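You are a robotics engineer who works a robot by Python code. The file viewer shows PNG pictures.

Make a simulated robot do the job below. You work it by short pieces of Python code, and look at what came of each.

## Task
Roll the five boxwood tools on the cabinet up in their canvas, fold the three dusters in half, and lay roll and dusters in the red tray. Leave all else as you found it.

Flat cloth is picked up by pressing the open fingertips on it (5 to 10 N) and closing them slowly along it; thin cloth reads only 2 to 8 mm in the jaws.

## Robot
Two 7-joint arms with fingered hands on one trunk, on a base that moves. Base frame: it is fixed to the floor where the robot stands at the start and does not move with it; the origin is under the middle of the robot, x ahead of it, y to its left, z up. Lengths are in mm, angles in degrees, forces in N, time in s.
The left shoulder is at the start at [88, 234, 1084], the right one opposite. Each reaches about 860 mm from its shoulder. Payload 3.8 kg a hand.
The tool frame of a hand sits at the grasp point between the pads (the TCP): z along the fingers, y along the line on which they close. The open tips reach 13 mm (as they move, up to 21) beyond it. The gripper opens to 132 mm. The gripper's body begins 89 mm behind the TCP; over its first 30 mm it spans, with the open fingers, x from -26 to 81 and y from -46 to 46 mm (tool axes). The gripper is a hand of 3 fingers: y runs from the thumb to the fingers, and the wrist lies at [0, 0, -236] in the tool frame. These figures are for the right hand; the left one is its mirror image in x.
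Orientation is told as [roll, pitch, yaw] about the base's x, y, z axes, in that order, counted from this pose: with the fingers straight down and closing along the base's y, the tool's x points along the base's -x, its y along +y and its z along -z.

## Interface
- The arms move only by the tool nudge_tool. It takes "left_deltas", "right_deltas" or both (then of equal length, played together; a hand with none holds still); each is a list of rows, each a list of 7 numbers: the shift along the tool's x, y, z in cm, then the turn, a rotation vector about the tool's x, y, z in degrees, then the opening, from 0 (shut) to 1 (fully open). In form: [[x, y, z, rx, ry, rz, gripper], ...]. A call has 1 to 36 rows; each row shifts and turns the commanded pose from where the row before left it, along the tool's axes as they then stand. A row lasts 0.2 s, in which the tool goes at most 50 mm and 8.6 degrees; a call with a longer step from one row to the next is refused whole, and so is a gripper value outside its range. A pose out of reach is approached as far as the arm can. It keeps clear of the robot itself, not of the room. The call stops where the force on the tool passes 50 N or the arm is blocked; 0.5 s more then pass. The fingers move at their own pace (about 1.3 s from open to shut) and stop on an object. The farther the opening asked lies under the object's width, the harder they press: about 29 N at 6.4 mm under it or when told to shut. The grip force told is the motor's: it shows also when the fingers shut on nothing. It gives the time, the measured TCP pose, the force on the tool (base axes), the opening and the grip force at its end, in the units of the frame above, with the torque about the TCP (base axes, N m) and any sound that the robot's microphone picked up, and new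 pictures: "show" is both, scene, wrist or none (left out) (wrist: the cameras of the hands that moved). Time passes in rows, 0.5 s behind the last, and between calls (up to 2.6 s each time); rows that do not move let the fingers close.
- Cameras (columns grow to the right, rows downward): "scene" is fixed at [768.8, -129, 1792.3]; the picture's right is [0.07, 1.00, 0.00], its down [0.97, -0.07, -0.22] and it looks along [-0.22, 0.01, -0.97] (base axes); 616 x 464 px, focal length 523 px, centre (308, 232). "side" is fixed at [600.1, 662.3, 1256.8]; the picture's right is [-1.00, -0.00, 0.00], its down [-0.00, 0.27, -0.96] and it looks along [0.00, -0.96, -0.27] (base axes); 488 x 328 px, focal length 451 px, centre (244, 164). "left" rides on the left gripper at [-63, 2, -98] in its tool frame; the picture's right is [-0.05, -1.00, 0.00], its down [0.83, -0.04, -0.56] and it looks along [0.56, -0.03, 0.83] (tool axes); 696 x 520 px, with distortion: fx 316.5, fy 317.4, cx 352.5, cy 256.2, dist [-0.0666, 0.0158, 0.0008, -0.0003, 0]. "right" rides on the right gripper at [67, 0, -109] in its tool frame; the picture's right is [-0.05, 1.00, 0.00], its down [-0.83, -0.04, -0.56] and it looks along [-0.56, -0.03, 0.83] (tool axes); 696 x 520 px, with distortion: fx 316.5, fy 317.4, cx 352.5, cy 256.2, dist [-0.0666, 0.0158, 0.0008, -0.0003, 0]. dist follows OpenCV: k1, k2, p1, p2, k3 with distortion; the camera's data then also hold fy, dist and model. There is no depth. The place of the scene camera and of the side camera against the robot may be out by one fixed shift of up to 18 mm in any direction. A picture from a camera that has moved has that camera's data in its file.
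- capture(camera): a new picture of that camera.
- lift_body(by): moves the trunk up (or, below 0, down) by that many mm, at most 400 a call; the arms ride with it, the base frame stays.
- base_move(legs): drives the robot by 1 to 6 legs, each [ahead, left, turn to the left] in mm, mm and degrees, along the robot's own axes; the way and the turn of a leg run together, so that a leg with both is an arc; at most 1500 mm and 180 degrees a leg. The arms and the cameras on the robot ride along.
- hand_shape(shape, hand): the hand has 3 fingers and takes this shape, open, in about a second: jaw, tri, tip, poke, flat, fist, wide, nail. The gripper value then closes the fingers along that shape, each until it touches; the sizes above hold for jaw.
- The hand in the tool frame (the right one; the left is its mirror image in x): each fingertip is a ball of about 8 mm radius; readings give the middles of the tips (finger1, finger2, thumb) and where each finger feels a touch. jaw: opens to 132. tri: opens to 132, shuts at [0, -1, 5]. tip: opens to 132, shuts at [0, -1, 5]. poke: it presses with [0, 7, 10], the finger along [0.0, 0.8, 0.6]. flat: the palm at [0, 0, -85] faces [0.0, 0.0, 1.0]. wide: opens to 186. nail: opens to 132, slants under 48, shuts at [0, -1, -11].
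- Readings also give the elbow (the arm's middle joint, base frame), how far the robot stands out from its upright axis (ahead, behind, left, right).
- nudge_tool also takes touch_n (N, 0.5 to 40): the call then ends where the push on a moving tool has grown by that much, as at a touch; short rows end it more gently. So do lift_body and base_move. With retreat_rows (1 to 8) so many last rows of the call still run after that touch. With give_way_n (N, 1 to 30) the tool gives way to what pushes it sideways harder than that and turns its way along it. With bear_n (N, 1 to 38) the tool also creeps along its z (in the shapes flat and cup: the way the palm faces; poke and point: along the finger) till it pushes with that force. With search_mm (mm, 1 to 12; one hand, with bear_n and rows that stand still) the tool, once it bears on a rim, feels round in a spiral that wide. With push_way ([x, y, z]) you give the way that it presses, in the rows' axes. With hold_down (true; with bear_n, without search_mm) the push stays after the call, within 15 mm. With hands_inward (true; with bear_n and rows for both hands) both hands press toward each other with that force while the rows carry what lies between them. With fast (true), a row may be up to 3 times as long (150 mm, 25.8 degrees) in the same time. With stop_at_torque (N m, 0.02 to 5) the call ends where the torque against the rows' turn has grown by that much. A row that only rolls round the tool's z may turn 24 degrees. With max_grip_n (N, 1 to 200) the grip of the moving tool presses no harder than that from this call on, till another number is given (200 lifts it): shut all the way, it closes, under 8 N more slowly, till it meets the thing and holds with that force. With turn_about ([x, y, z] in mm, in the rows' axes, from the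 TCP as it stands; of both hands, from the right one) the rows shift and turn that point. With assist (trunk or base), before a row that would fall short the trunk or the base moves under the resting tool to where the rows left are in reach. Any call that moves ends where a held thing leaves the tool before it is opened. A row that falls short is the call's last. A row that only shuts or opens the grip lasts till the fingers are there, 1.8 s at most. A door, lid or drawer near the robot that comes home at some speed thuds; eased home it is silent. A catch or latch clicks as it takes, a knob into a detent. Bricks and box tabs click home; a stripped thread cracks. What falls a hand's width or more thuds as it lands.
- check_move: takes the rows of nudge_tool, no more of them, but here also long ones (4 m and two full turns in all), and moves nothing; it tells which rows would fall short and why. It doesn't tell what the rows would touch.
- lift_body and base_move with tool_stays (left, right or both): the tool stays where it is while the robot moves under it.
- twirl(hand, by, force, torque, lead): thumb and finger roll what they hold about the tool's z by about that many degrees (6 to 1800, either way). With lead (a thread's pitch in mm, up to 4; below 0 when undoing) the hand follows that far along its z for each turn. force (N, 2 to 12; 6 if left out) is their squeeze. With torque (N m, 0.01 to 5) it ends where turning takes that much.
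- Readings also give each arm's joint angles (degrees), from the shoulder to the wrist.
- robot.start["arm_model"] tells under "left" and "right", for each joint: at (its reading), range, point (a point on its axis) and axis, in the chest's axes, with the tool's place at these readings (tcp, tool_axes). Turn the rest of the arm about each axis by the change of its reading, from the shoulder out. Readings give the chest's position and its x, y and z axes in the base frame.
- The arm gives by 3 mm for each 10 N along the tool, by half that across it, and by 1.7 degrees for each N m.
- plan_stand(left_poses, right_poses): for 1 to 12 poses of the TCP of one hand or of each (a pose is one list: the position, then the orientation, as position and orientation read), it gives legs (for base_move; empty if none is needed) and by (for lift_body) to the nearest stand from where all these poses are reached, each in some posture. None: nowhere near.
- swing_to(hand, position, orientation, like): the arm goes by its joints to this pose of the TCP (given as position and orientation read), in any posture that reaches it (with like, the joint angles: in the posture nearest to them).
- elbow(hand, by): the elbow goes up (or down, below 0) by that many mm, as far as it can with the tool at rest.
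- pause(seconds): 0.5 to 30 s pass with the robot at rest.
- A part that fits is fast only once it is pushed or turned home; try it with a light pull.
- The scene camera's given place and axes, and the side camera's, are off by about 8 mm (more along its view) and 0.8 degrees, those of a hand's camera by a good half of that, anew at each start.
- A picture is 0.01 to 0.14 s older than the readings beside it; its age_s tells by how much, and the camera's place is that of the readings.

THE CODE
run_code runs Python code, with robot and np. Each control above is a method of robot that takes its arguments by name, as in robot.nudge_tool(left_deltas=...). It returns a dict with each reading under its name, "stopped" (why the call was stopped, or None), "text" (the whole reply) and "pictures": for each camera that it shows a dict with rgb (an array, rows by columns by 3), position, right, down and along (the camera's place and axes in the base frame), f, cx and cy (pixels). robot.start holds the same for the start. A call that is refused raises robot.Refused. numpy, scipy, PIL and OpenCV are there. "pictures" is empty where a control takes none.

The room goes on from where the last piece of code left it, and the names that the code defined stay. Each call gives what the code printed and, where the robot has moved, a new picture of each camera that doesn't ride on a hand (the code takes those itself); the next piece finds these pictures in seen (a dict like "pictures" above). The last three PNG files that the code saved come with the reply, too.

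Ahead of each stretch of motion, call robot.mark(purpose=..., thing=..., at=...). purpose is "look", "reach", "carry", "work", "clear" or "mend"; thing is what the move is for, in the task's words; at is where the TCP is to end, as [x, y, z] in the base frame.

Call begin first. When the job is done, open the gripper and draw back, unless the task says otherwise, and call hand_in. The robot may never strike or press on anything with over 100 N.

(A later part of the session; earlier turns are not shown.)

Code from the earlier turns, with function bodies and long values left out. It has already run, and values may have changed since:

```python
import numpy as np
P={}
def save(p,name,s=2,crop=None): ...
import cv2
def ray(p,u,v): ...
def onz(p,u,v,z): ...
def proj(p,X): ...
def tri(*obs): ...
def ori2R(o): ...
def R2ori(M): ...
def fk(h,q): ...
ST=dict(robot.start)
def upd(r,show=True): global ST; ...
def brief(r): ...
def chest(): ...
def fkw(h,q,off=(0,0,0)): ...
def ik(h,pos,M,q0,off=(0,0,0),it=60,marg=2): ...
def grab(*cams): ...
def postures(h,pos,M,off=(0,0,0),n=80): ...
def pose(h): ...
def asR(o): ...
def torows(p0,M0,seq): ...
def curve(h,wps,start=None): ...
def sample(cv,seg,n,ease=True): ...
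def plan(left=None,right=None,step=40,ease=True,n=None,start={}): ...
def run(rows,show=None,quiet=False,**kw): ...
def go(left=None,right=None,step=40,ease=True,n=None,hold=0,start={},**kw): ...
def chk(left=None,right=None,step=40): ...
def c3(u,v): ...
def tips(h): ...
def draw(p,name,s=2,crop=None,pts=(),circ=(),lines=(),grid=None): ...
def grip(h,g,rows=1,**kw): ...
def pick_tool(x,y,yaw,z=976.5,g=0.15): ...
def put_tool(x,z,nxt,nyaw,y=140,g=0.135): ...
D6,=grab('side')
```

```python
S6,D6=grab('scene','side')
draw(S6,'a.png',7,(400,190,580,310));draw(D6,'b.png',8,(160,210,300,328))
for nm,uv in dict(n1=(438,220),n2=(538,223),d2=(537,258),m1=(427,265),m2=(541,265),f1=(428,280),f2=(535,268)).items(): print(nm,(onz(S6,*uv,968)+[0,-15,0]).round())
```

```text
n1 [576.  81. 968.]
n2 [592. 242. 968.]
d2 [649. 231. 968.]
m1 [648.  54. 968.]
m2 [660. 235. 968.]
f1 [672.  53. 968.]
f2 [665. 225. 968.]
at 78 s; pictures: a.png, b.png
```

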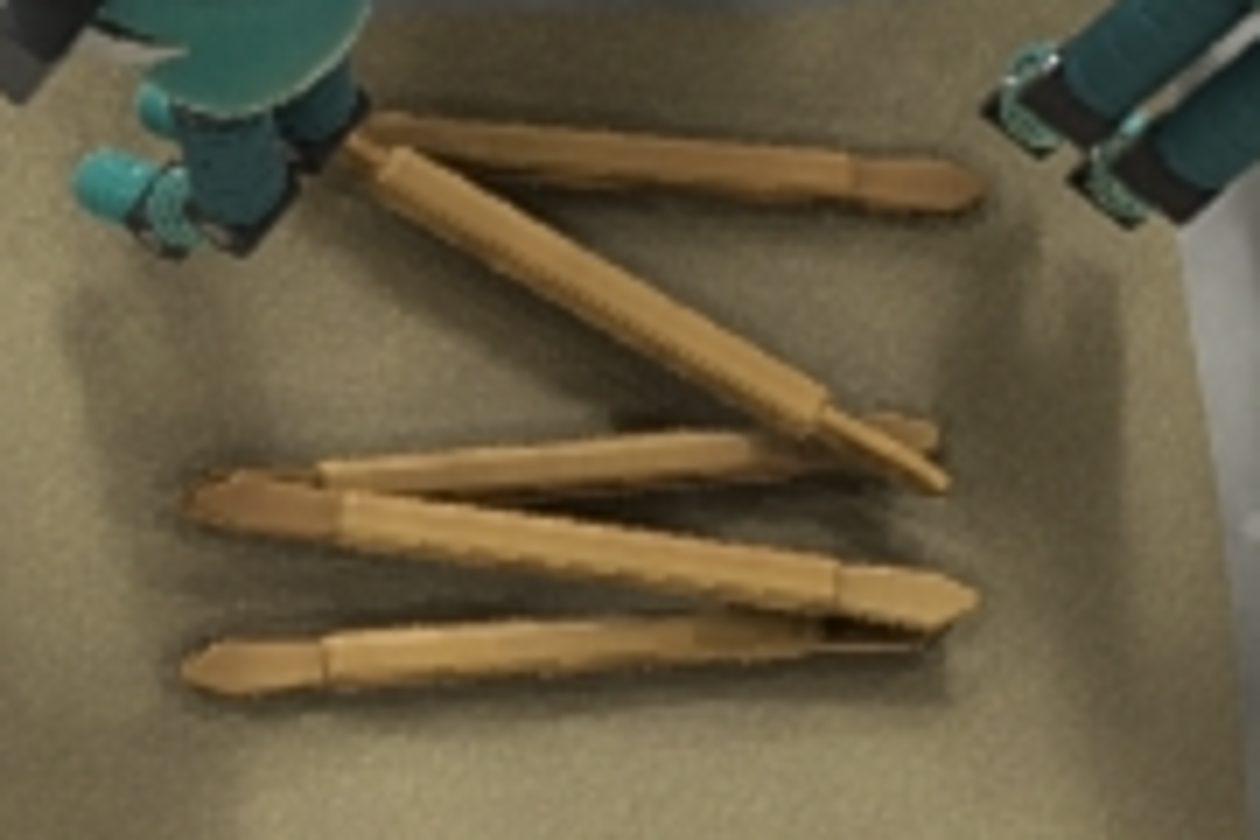

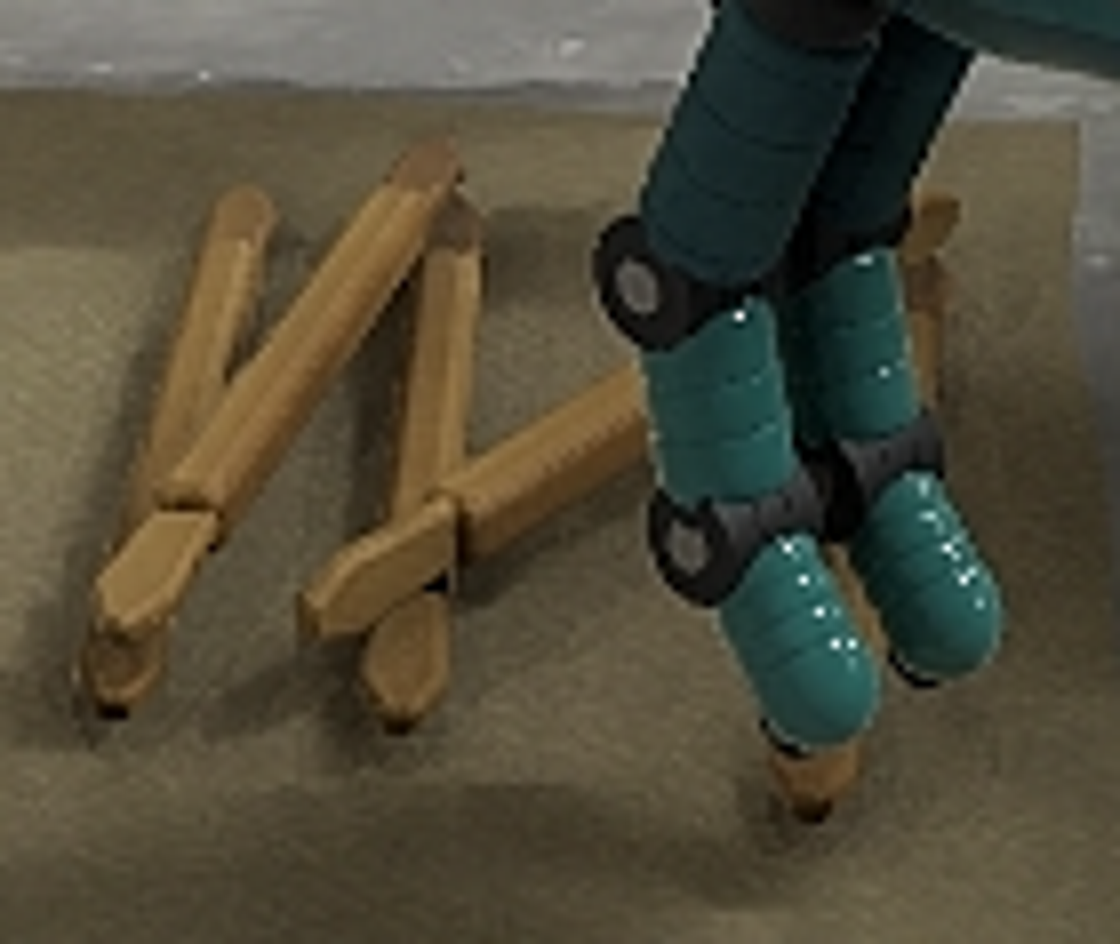

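```python
S7,D7,R7,L7=grab('scene','side','right','left')
draw(S7,'a.png',7,(400,190,580,310));draw(R7,'b.png',1.5)
print(np.abs(S7['rgb'].astype(int)-S6['rgb'])[200:300,410:560].max())
```

```text
152
at 81 s; pictures: a.png, b.png
```

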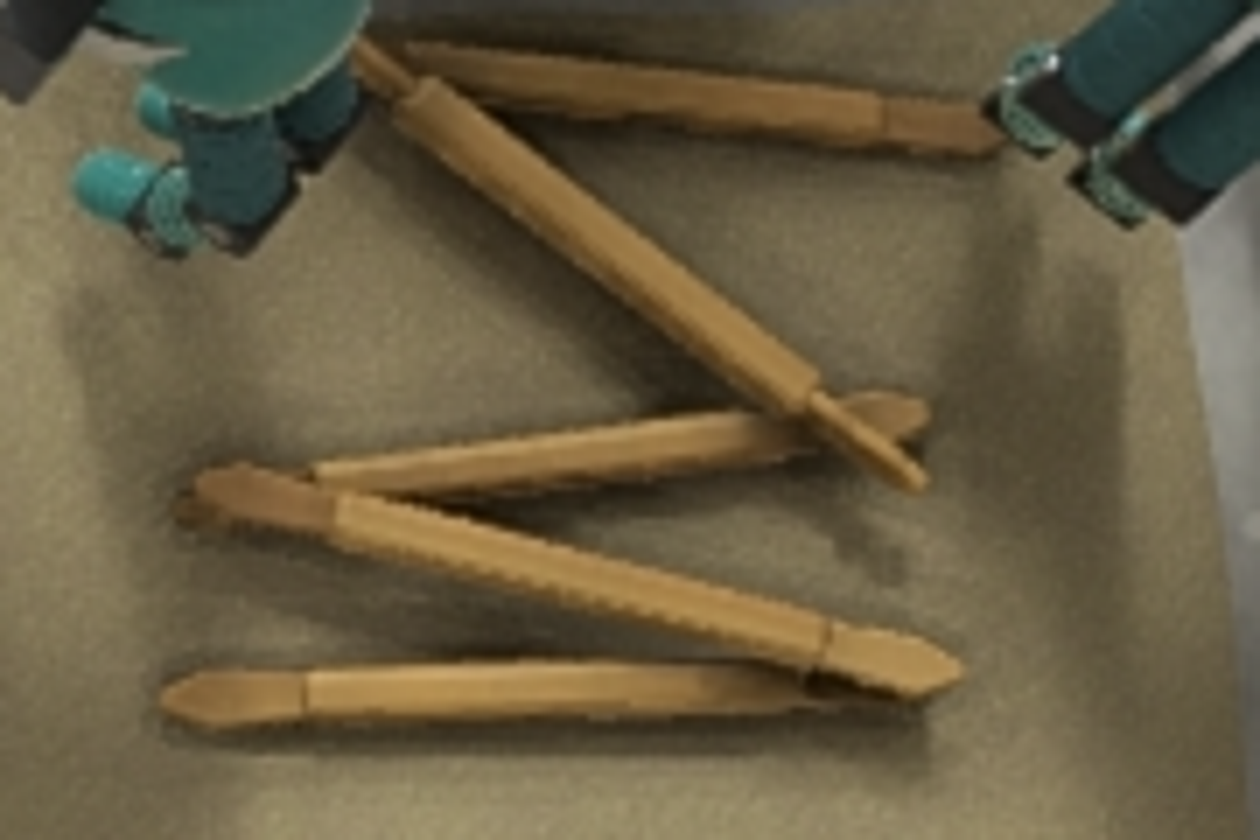

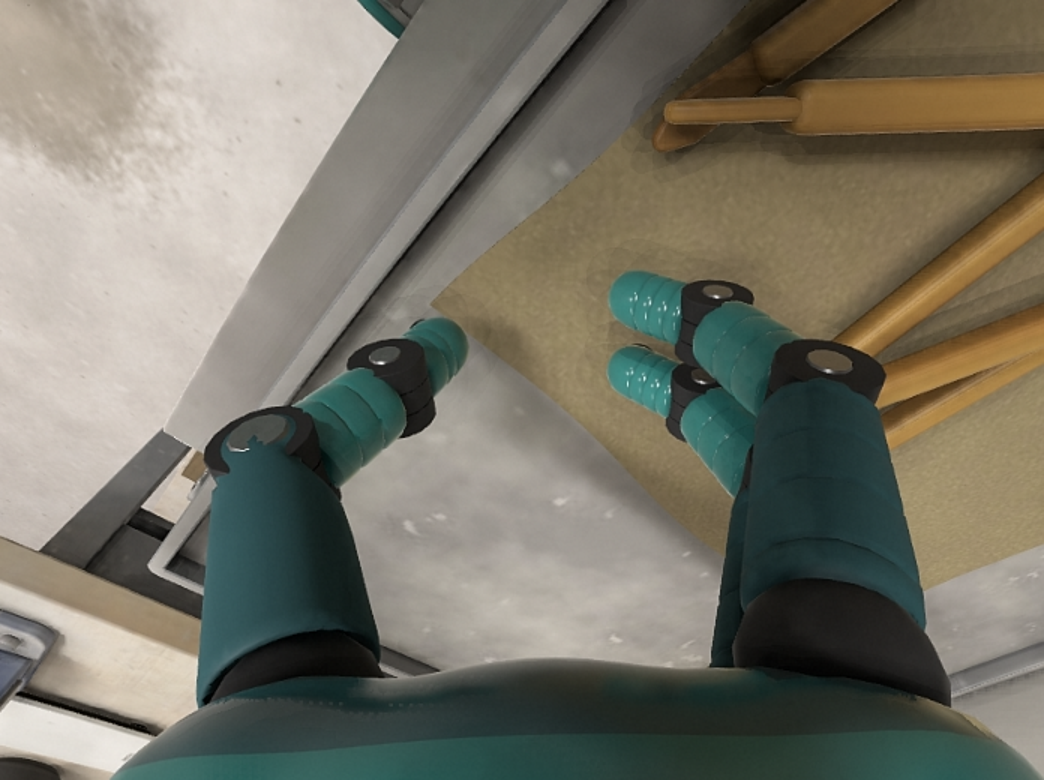

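```python
robot.mark(purpose='mend',thing='boxwood tools',at=[592,155,1025])
go(right=[([555,50,1025],[0,0,-25],0.3),([592,150,1030],[0,0,48],0.3)],left=[([555,280,1025],[0,0,-135]),([580,335,1075],[0,0,-135])],step=45,show='both')
draw(P['right'],'a.png',2,grid=(968,range(500,720,20),range(40,280,20)));draw(P['side'],'b.png',5,(120,190,340,328))
```

```text
t 84.5 stopped: None
  left [579.9, 335.9, 1075.0] [0.1, 0.1, -134.7] F [-0.9, 2.2, -3.4] w 40.2 gf 0.1 q [95.8, 76.9, -60.0, 131.3, 111.8, -94.8, 33.5]
  right [591.8, 150.6, 1030.6] [0.0, 0.0, 48.2] F [-0.2, -0.2, 0.1] w 37.3 gf 0.0 q [111.8, 38.8, -78.7, 113.0, 106.0, -82.7, -41.5]
at 84 s; pictures: scene, side, a.png, b.png
```

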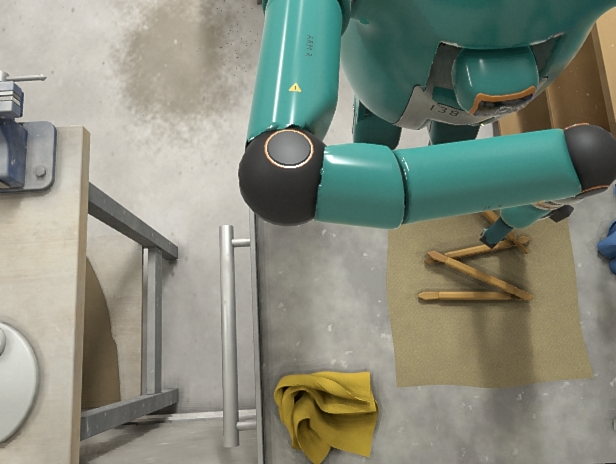

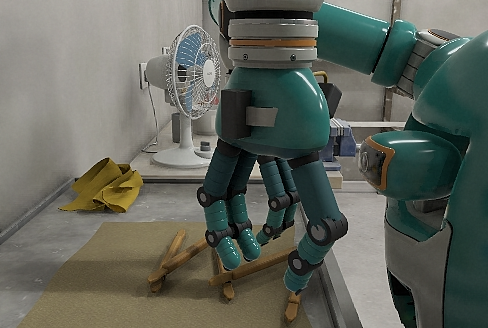

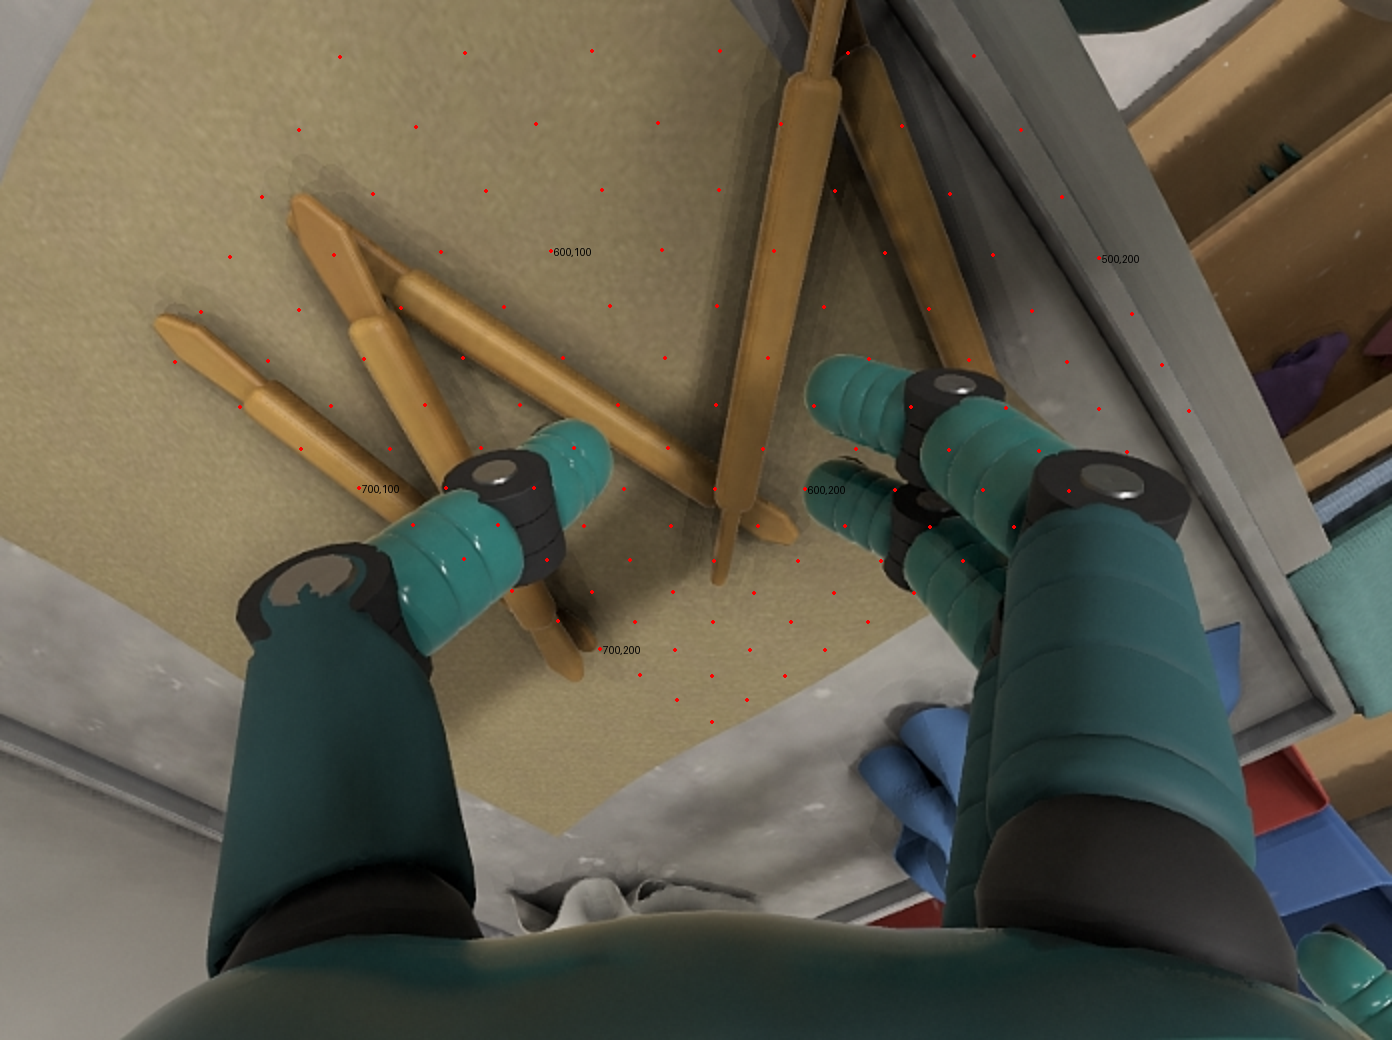

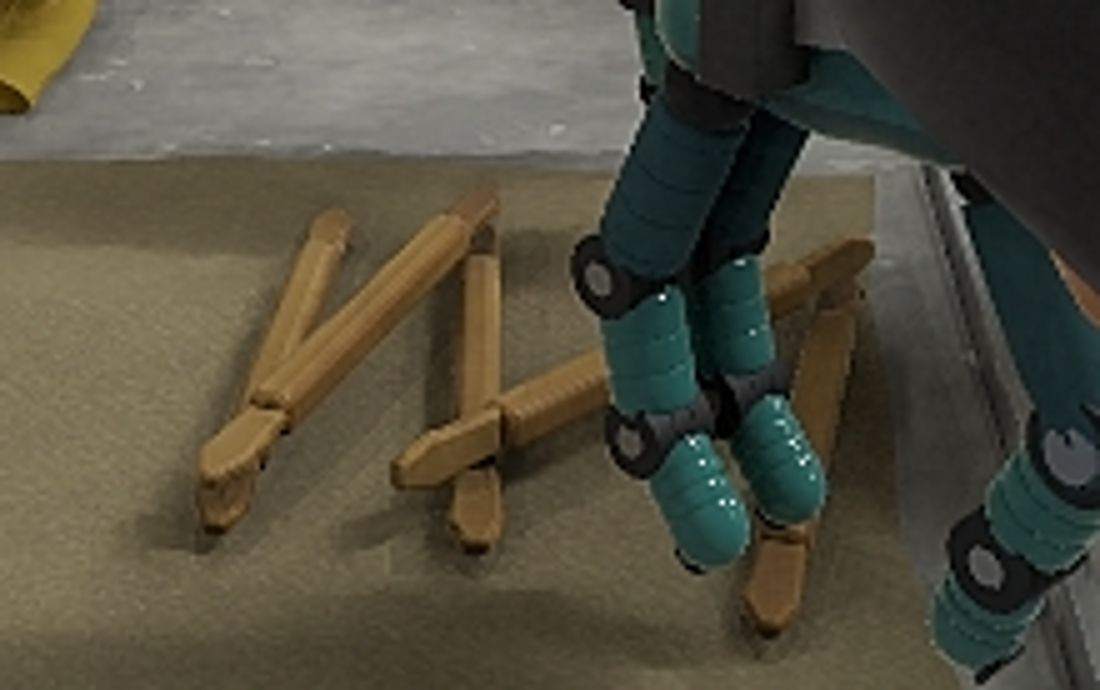

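```python
p=P['right']
a=onz(p,815/2,82/2,985);b=onz(p,735/2,508/2,985);c=(a+b)/2;yaw=np.degrees(np.arctan2(*(b-a)[1::-1]));print(a.round(),b.round(),c.round(),yaw)
def woodmask(p):
    im=p['rgb'].astype(float);hsv=cv2.cvtColor(p['rgb'],cv2.COLOR_RGB2HSV)
    return (hsv[...,0]>=10)&(hsv[...,0]<=20)&(hsv[...,1]>135)
def refine(p,c,yaw,z,half=35,wid=14):
    vs,us=np.nonzero(woodmask(p));K=np.array([[p['f'],0,p['cx']],[0,p['fy'],p['cy']],[0,0,1.]])
    n=cv2.undistortPoints(np.stack([us,vs],1).astype(float)[:,None],K,np.array(p['dist']))[:,0]
    d=p['along']+n[:,:1]*p['right']+n[:,1:]*p['down'];X=(p['position']+d*((z-p['position'][2])/d[:,2:]))[:,:2]
    c=np.array(c[:2],float)
    for it in range(4):
        e=np.array([np.cos(np.radians(yaw)),np.sin(np.radians(yaw))]);nn=np.array([-e[1],e[0]])
        s=(X-c)@e;t=(X-c)@nn;m=(abs(s)<half)&(abs(t)<(wid if it<2 else 10))
        k1,k0=np.polyfit(s[m],t[m],1);c=c+k0*nn;yaw+=np.degrees(np.arctan(k1))
    return c,yaw,m.sum()
p,=grab('right');c,yaw,n=refine(p,c,yaw,981);print(c,yaw,n)
e=np.array([np.cos(np.radians(yaw)),np.sin(np.radians(yaw))]);c=c+2*e
robot.mark(purpose='mend',thing='boxwood tool',at=[c[0],c[1],987])
go(right=[([c[0],c[1],1008],[0,0,yaw],0.24),([c[0],c[1],987.5],None)],step=22,quiet=True);print(ST['right_position'],ST['right_contact_force'])
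run({'right':[[0,0,0,0,0,0,0.0]]*2},quiet=True);print('held',ST['right_grip_width'],ST['right_finger_force'])
robot.mark(purpose='mend',thing='boxwood tool',at=[595,140,978])
go(right=[([c[0],c[1],1002],None),([594,140,1005],[0,0,90])],step=40,show='wrist')
draw(p,'b.png',1.2)
draw(P['right'],'a.png',2,grid=(968,range(500,760,20),range(40,280,20)))
```

```text
[531. 118. 985.] [613. 181. 985.] [572. 150. 985.] 37.6421570643574
[572.04379319 149.68776136] 36.23399219965232 3294
[574.1, 150.7, 987.2] [0.1, 0.0, 0.4]
held 9.2 14.8
t 90.0 stopped: None
  left [579.8, 335.6, 1075.4] [0.1, 0.1, -134.7] F [-0.6, 2.1, -3.5] w 40.2 gf 0.1 q [95.8, 76.8, -60.1, 131.2, 111.8, -94.8, 33.5]
  right [594.3, 140.0, 1004.4] [0.2, -0.1, 90.1] F [-0.1, -0.1, 0.2] w 9.2 gf 14.6 q [106.3, 39.1, -78.0, 114.7, 101.3, -83.4, -83.0]
at 90 s; pictures: scene, side, b.png, a.png
```

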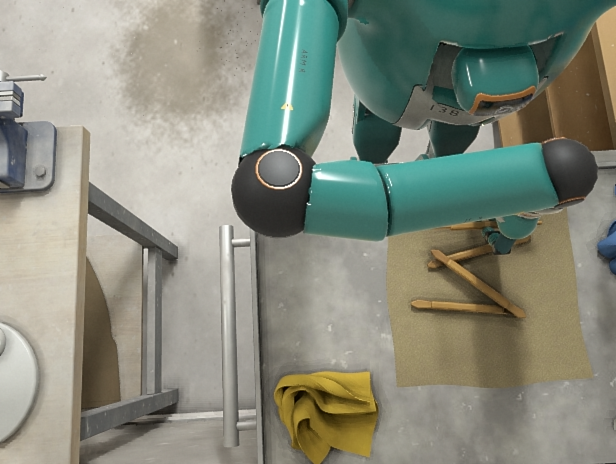

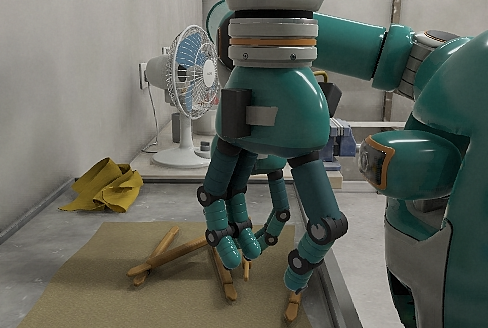

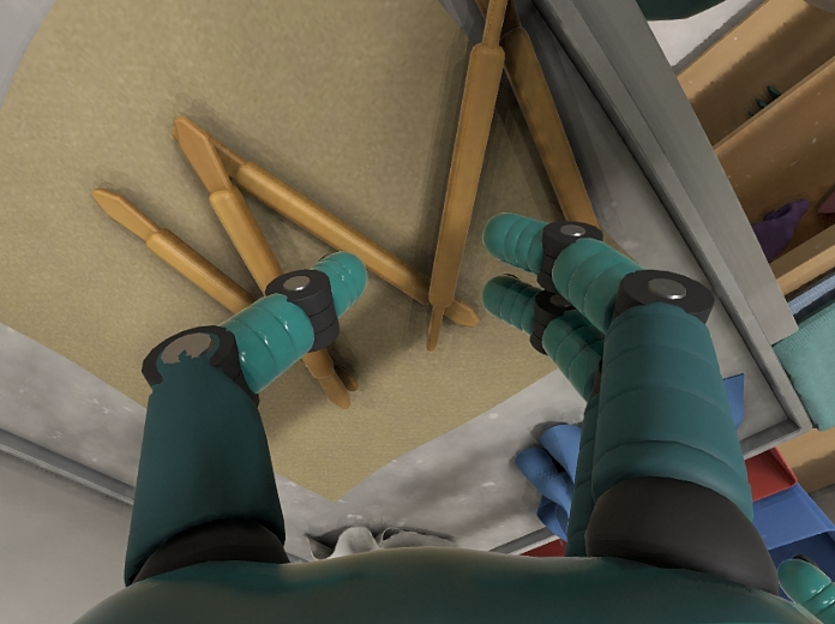

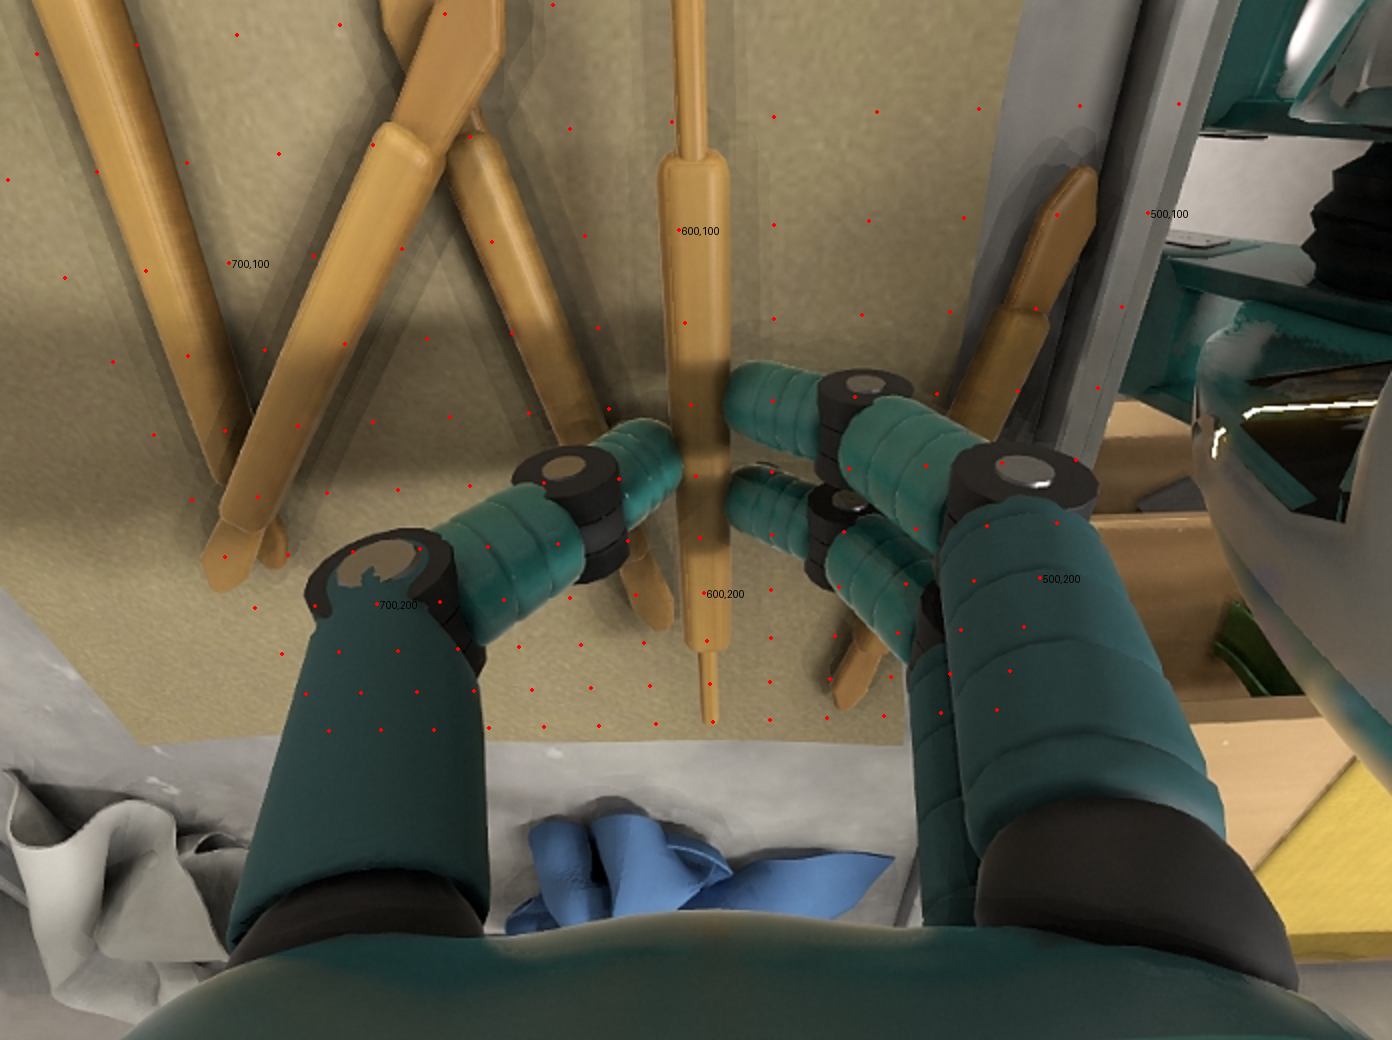

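```python
go(right=[([591,140,979.5],[0,0,90])],step=12,quiet=True);print(ST['right_position'],ST['right_contact_force'])
grip('right',0.145,quiet=True)
robot.mark(purpose='mend',thing='boxwood tool',at=[680,118,987])
go(right=[([593,139,1008],None),([655,122,1025],[0,0,62],0.24),([678,116,1020],[0,0,48],0.24)],step=42,show='wrist',quiet=True)
p=P['right'];c,yaw,n=refine(p,[680,116],48,981,half=22,wid=16);print(c,yaw,n)
e=np.array([np.cos(np.radians(yaw)),np.sin(np.radians(yaw))])
draw(p,'a.png',2,grid=(981,range(500,780,20),range(0,280,20)),lines=[[[*(c-85*e),981],[*(c+85*e),981]]])
```

```text
[591.0, 140.3, 979.9] [0.2, -0.3, 0.3]
[681.83986812 114.33297279] 35.08809088889521 1844
at 95 s; pictures: scene, side, a.png
```

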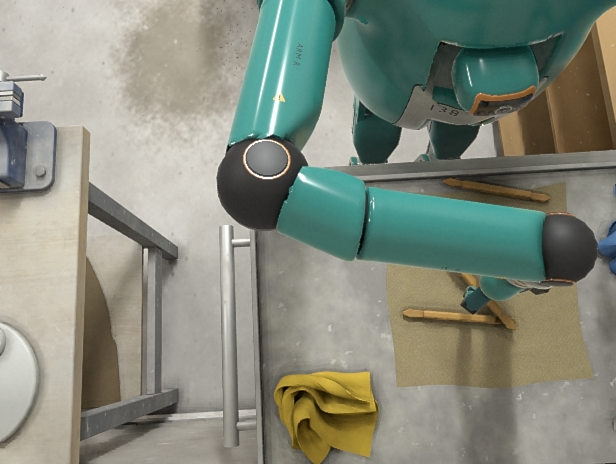

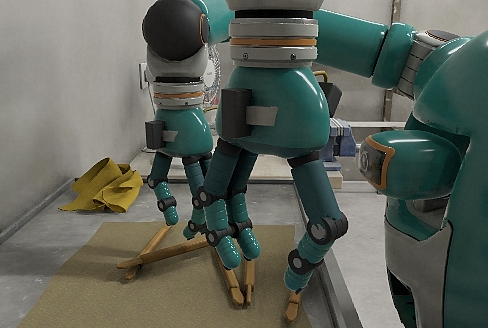

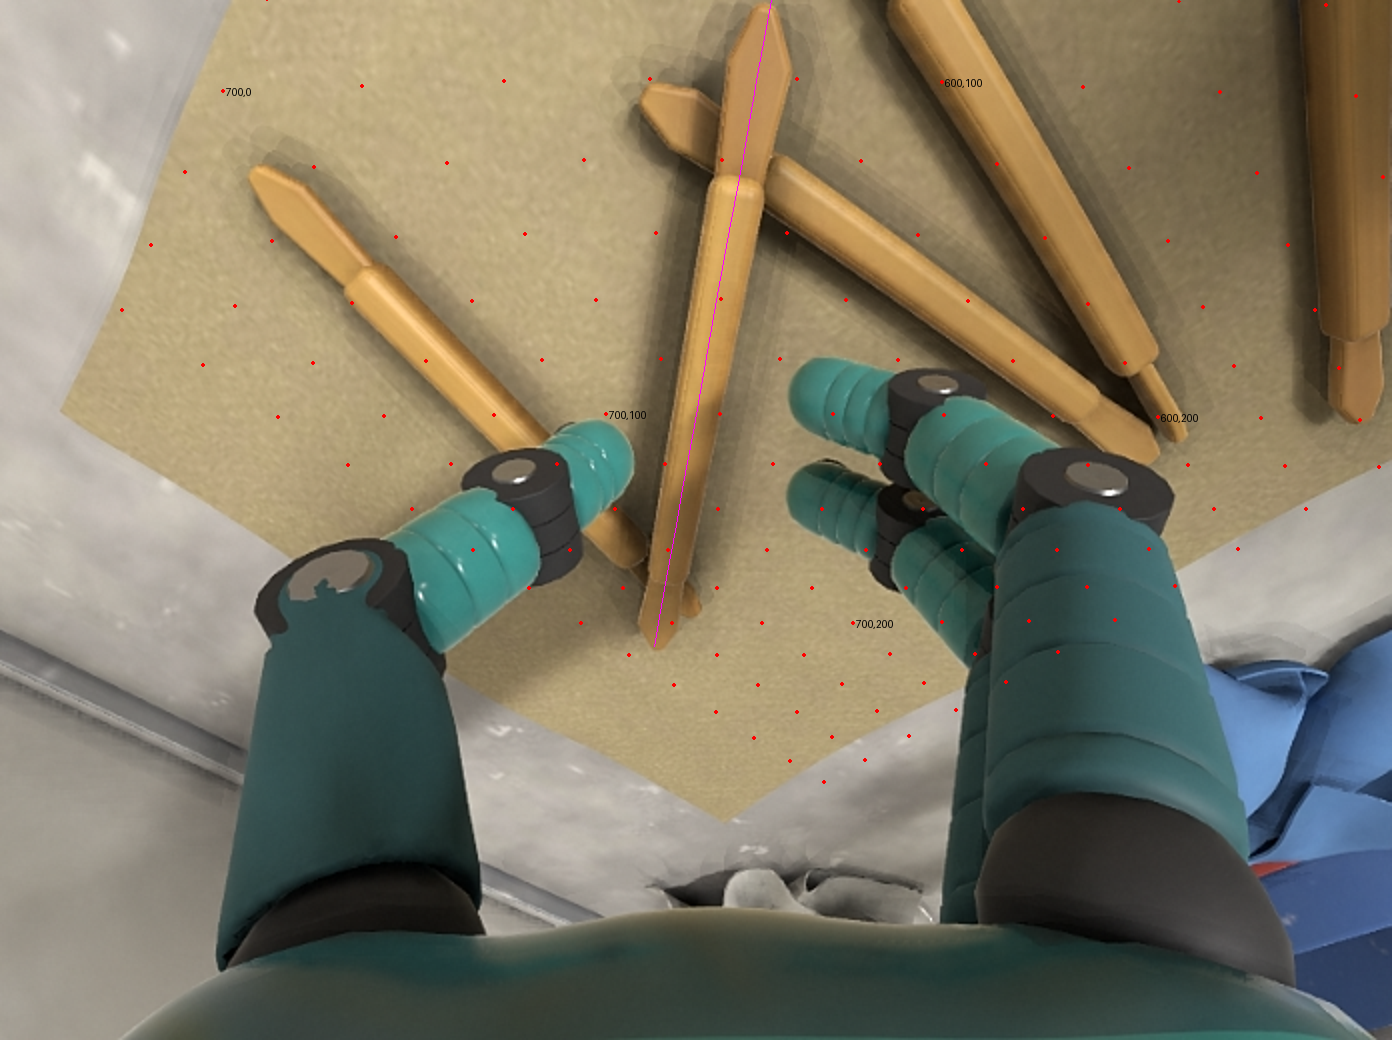

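```python
p,=grab('right');c,yaw,n=refine(p,[683,112],28,981,half=22,wid=14);print(c,yaw,n)
yaw-=3;e=np.array([np.cos(np.radians(yaw)),np.sin(np.radians(yaw))]);c=c+2*e
robot.mark(purpose='mend',thing='boxwood tool',at=[c[0],c[1],987])
go(right=[([c[0],c[1],1004],[0,0,yaw],0.22),([c[0],c[1],987.5],None)],step=25,quiet=True);print(ST['right_position'],ST['right_contact_force'])
run({'right':[[0,0,0,0,0,0,0.0]]*2},quiet=True);print('held',ST['right_grip_width'],ST['right_finger_force'])
robot.mark(purpose='mend',thing='boxwood tool',at=[668,140,978])
go(right=[([c[0],c[1],1002],None),([668,139,1005],[0,0,90])],step=40,show='wrist')
draw(P['right'],'a.png',2,grid=(968,range(500,800,20),range(0,280,20)))
```

```text
[678.9671061  119.45166518] 37.990470585811764 1784
[680.6, 120.8, 987.6] [-0.1, 0.0, 0.3]
held 6.7 14.9
t 102.8 stopped: None
  left [579.7, 335.5, 1075.4] [0.1, 0.1, -134.7] F [-0.9, 2.2, -3.5] w 40.2 gf 0.0 q [95.9, 76.9, -60.0, 131.2, 111.9, -94.8, 33.5]
  right [667.8, 138.7, 1004.9] [0.0, 0.0, 90.0] F [-0.2, -0.3, 0.2] w 5.5 gf 14.9 q [105.5, 38.0, -79.0, 100.3, 101.0, -85.1, -96.4]
at 103 s; pictures: scene, side, a.png
```

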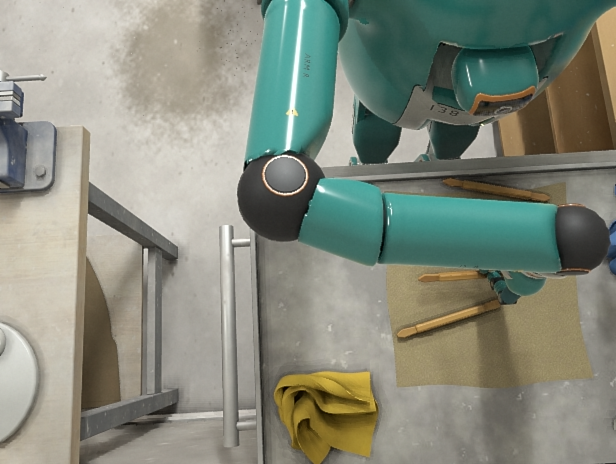

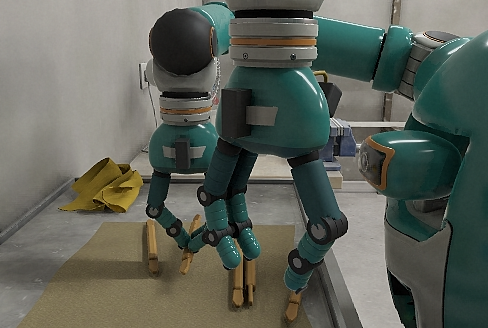

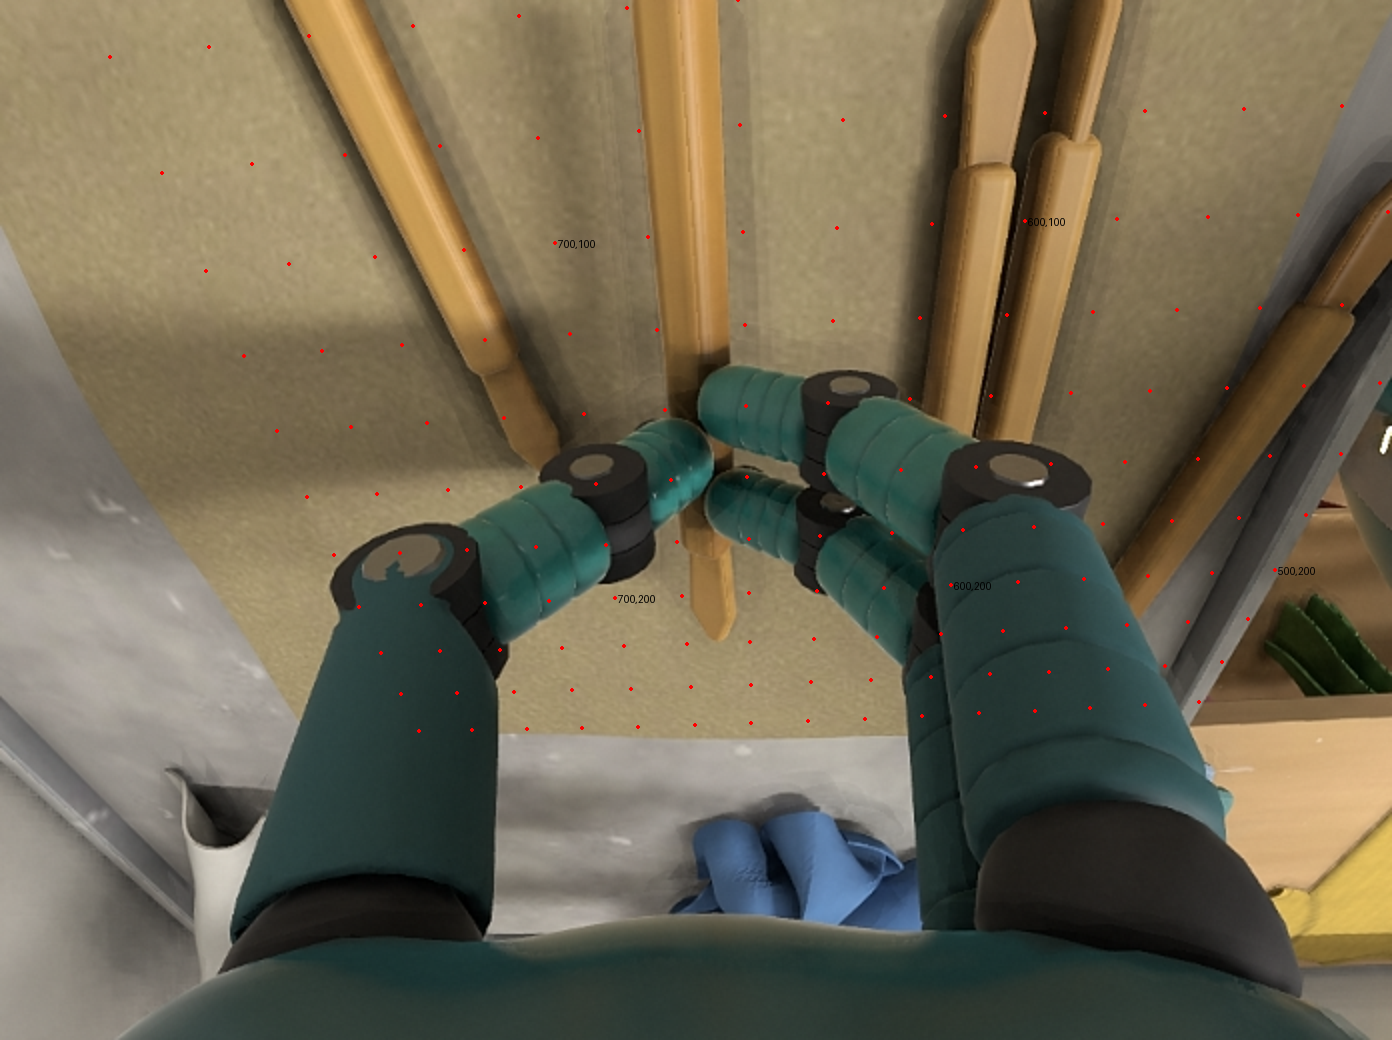

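```python
go(right=[([654,146,998],[0,0,90]),([654,146,986],None)],step=12,quiet=True);print(ST['right_position'],ST['right_contact_force'],ST['right_grip_width'])
grip('right',0.17,quiet=True)
robot.mark(purpose='mend',thing='boxwood tool',at=[727,82,978])
go(right=[([657,143,1010],None),([715,92,1020],[0,0,102],0.2),([725,84,1012],[0,0,104],0.2)],step=40,show='wrist',quiet=True)
p=P['right'];c,yaw,n=refine(p,[727,82],104,968,half=40,wid=16);print(c,yaw,n)
e=np.array([np.cos(np.radians(yaw)),np.sin(np.radians(yaw))])
draw(p,'a.png',2,grid=(968,range(500,840,20),range(-40,280,20)),lines=[[[*(c-85*e),968],[*(c+85*e),968]]])
```

```text
[653.9, 145.9, 986.0] [0.1, -0.4, 0.4] 5.5
[730.66689663  82.91426794] 103.62957355948876 3018
at 106 s; pictures: scene, side, a.png
```

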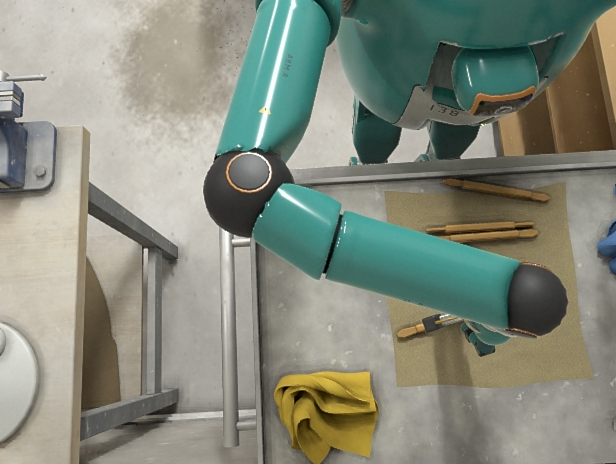

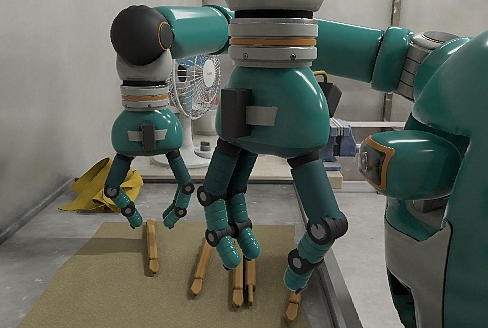

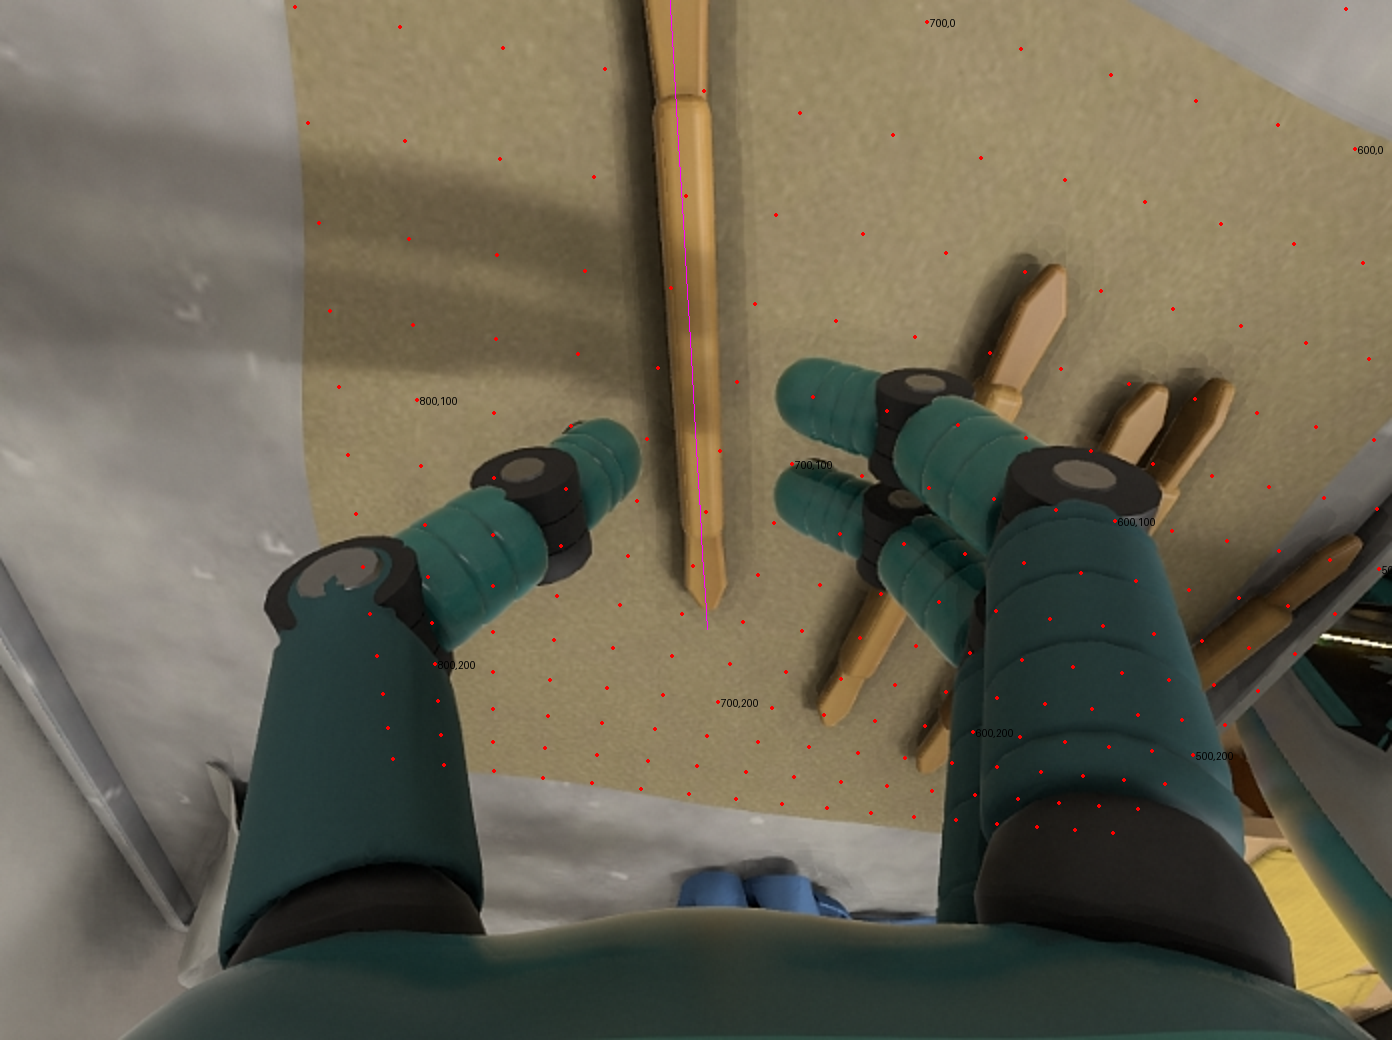

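```python
p,=grab('right')
a=onz(p,681/2,97/2,973);b=onz(p,704/2,538/2,973);c,yaw,n=refine(p,(a+b)/2,103.6,968,half=40,wid=14);print(a,b,c,yaw)
e=np.array([np.cos(np.radians(yaw)),np.sin(np.radians(yaw))]);c=c+2*e
go(right=[([c[0],c[1],995],[0,0,yaw],0.17),([c[0],c[1],978.5],None)],step=18,quiet=True);print(ST['right_position'],ST['right_contact_force'])
run({'right':[[0,0,0,0,0,0,0.0]]*2},quiet=True);print('held',ST['right_grip_width'],ST['right_finger_force'])
robot.mark(purpose='mend',thing='boxwood tool',at=[686,140,979])
go(right=[([c[0],c[1],990],None),([688,138,992],[0,0,90]),([686,140,979],None)],step=30,quiet=True);print(ST['right_position'],ST['right_contact_force'],ST['right_grip_width'])
grip('right',0.14,quiet=True)
robot.mark(purpose='mend',thing='boxwood tool',at=[538,175,978])
go(right=[([684,141,1006],None),([560,170,1018],[0,0,79],0.16),([540,175,1006],[0,0,76.5],0.16)],step=42,show='wrist')
p=P['right'];c,yaw,n=refine(p,[538,175],76.5,968,half=40,wid=14);print(c,yaw,n)
e=np.array([np.cos(np.radians(yaw)),np.sin(np.radians(yaw))])
draw(p,'a.png',2,grid=(968,range(500,840,20),range(-40,280,20)),lines=[[[*(c-85*e),968],[*(c+85*e),968]]])
```

```text
[743.94458738  22.04473294 973.        ] [719.18717219 125.79930309 973.        ] [732.80179668  74.2210033 ] 103.85769527404337
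[732.6, 76.8, 977.5] [-0.2, -0.3, 0.5]
held 3.5 14.5
[685.7, 140.4, 979.0] [-0.1, -0.3, 0.3] 3.7
t 113.3 stopped: None
  left [579.7, 335.5, 1075.5] [0.1, 0.1, -134.7] F [-0.9, 2.1, -3.5] w 40.2 gf 0.1 q [96.0, 76.9, -59.9, 131.3, 111.9, -94.9, 33.6]
  right [539.9, 175.3, 1005.0] [-0.5, -0.1, 76.2] F [0.1, -0.4, 0.3] w 20.7 gf 0.0 q [111.3, 32.3, -78.7, 119.0, 102.2, -80.6, -57.3]
[535.17518564 175.67811004] 75.70478863496457 3453
at 113 s; pictures: scene, side, a.png
```

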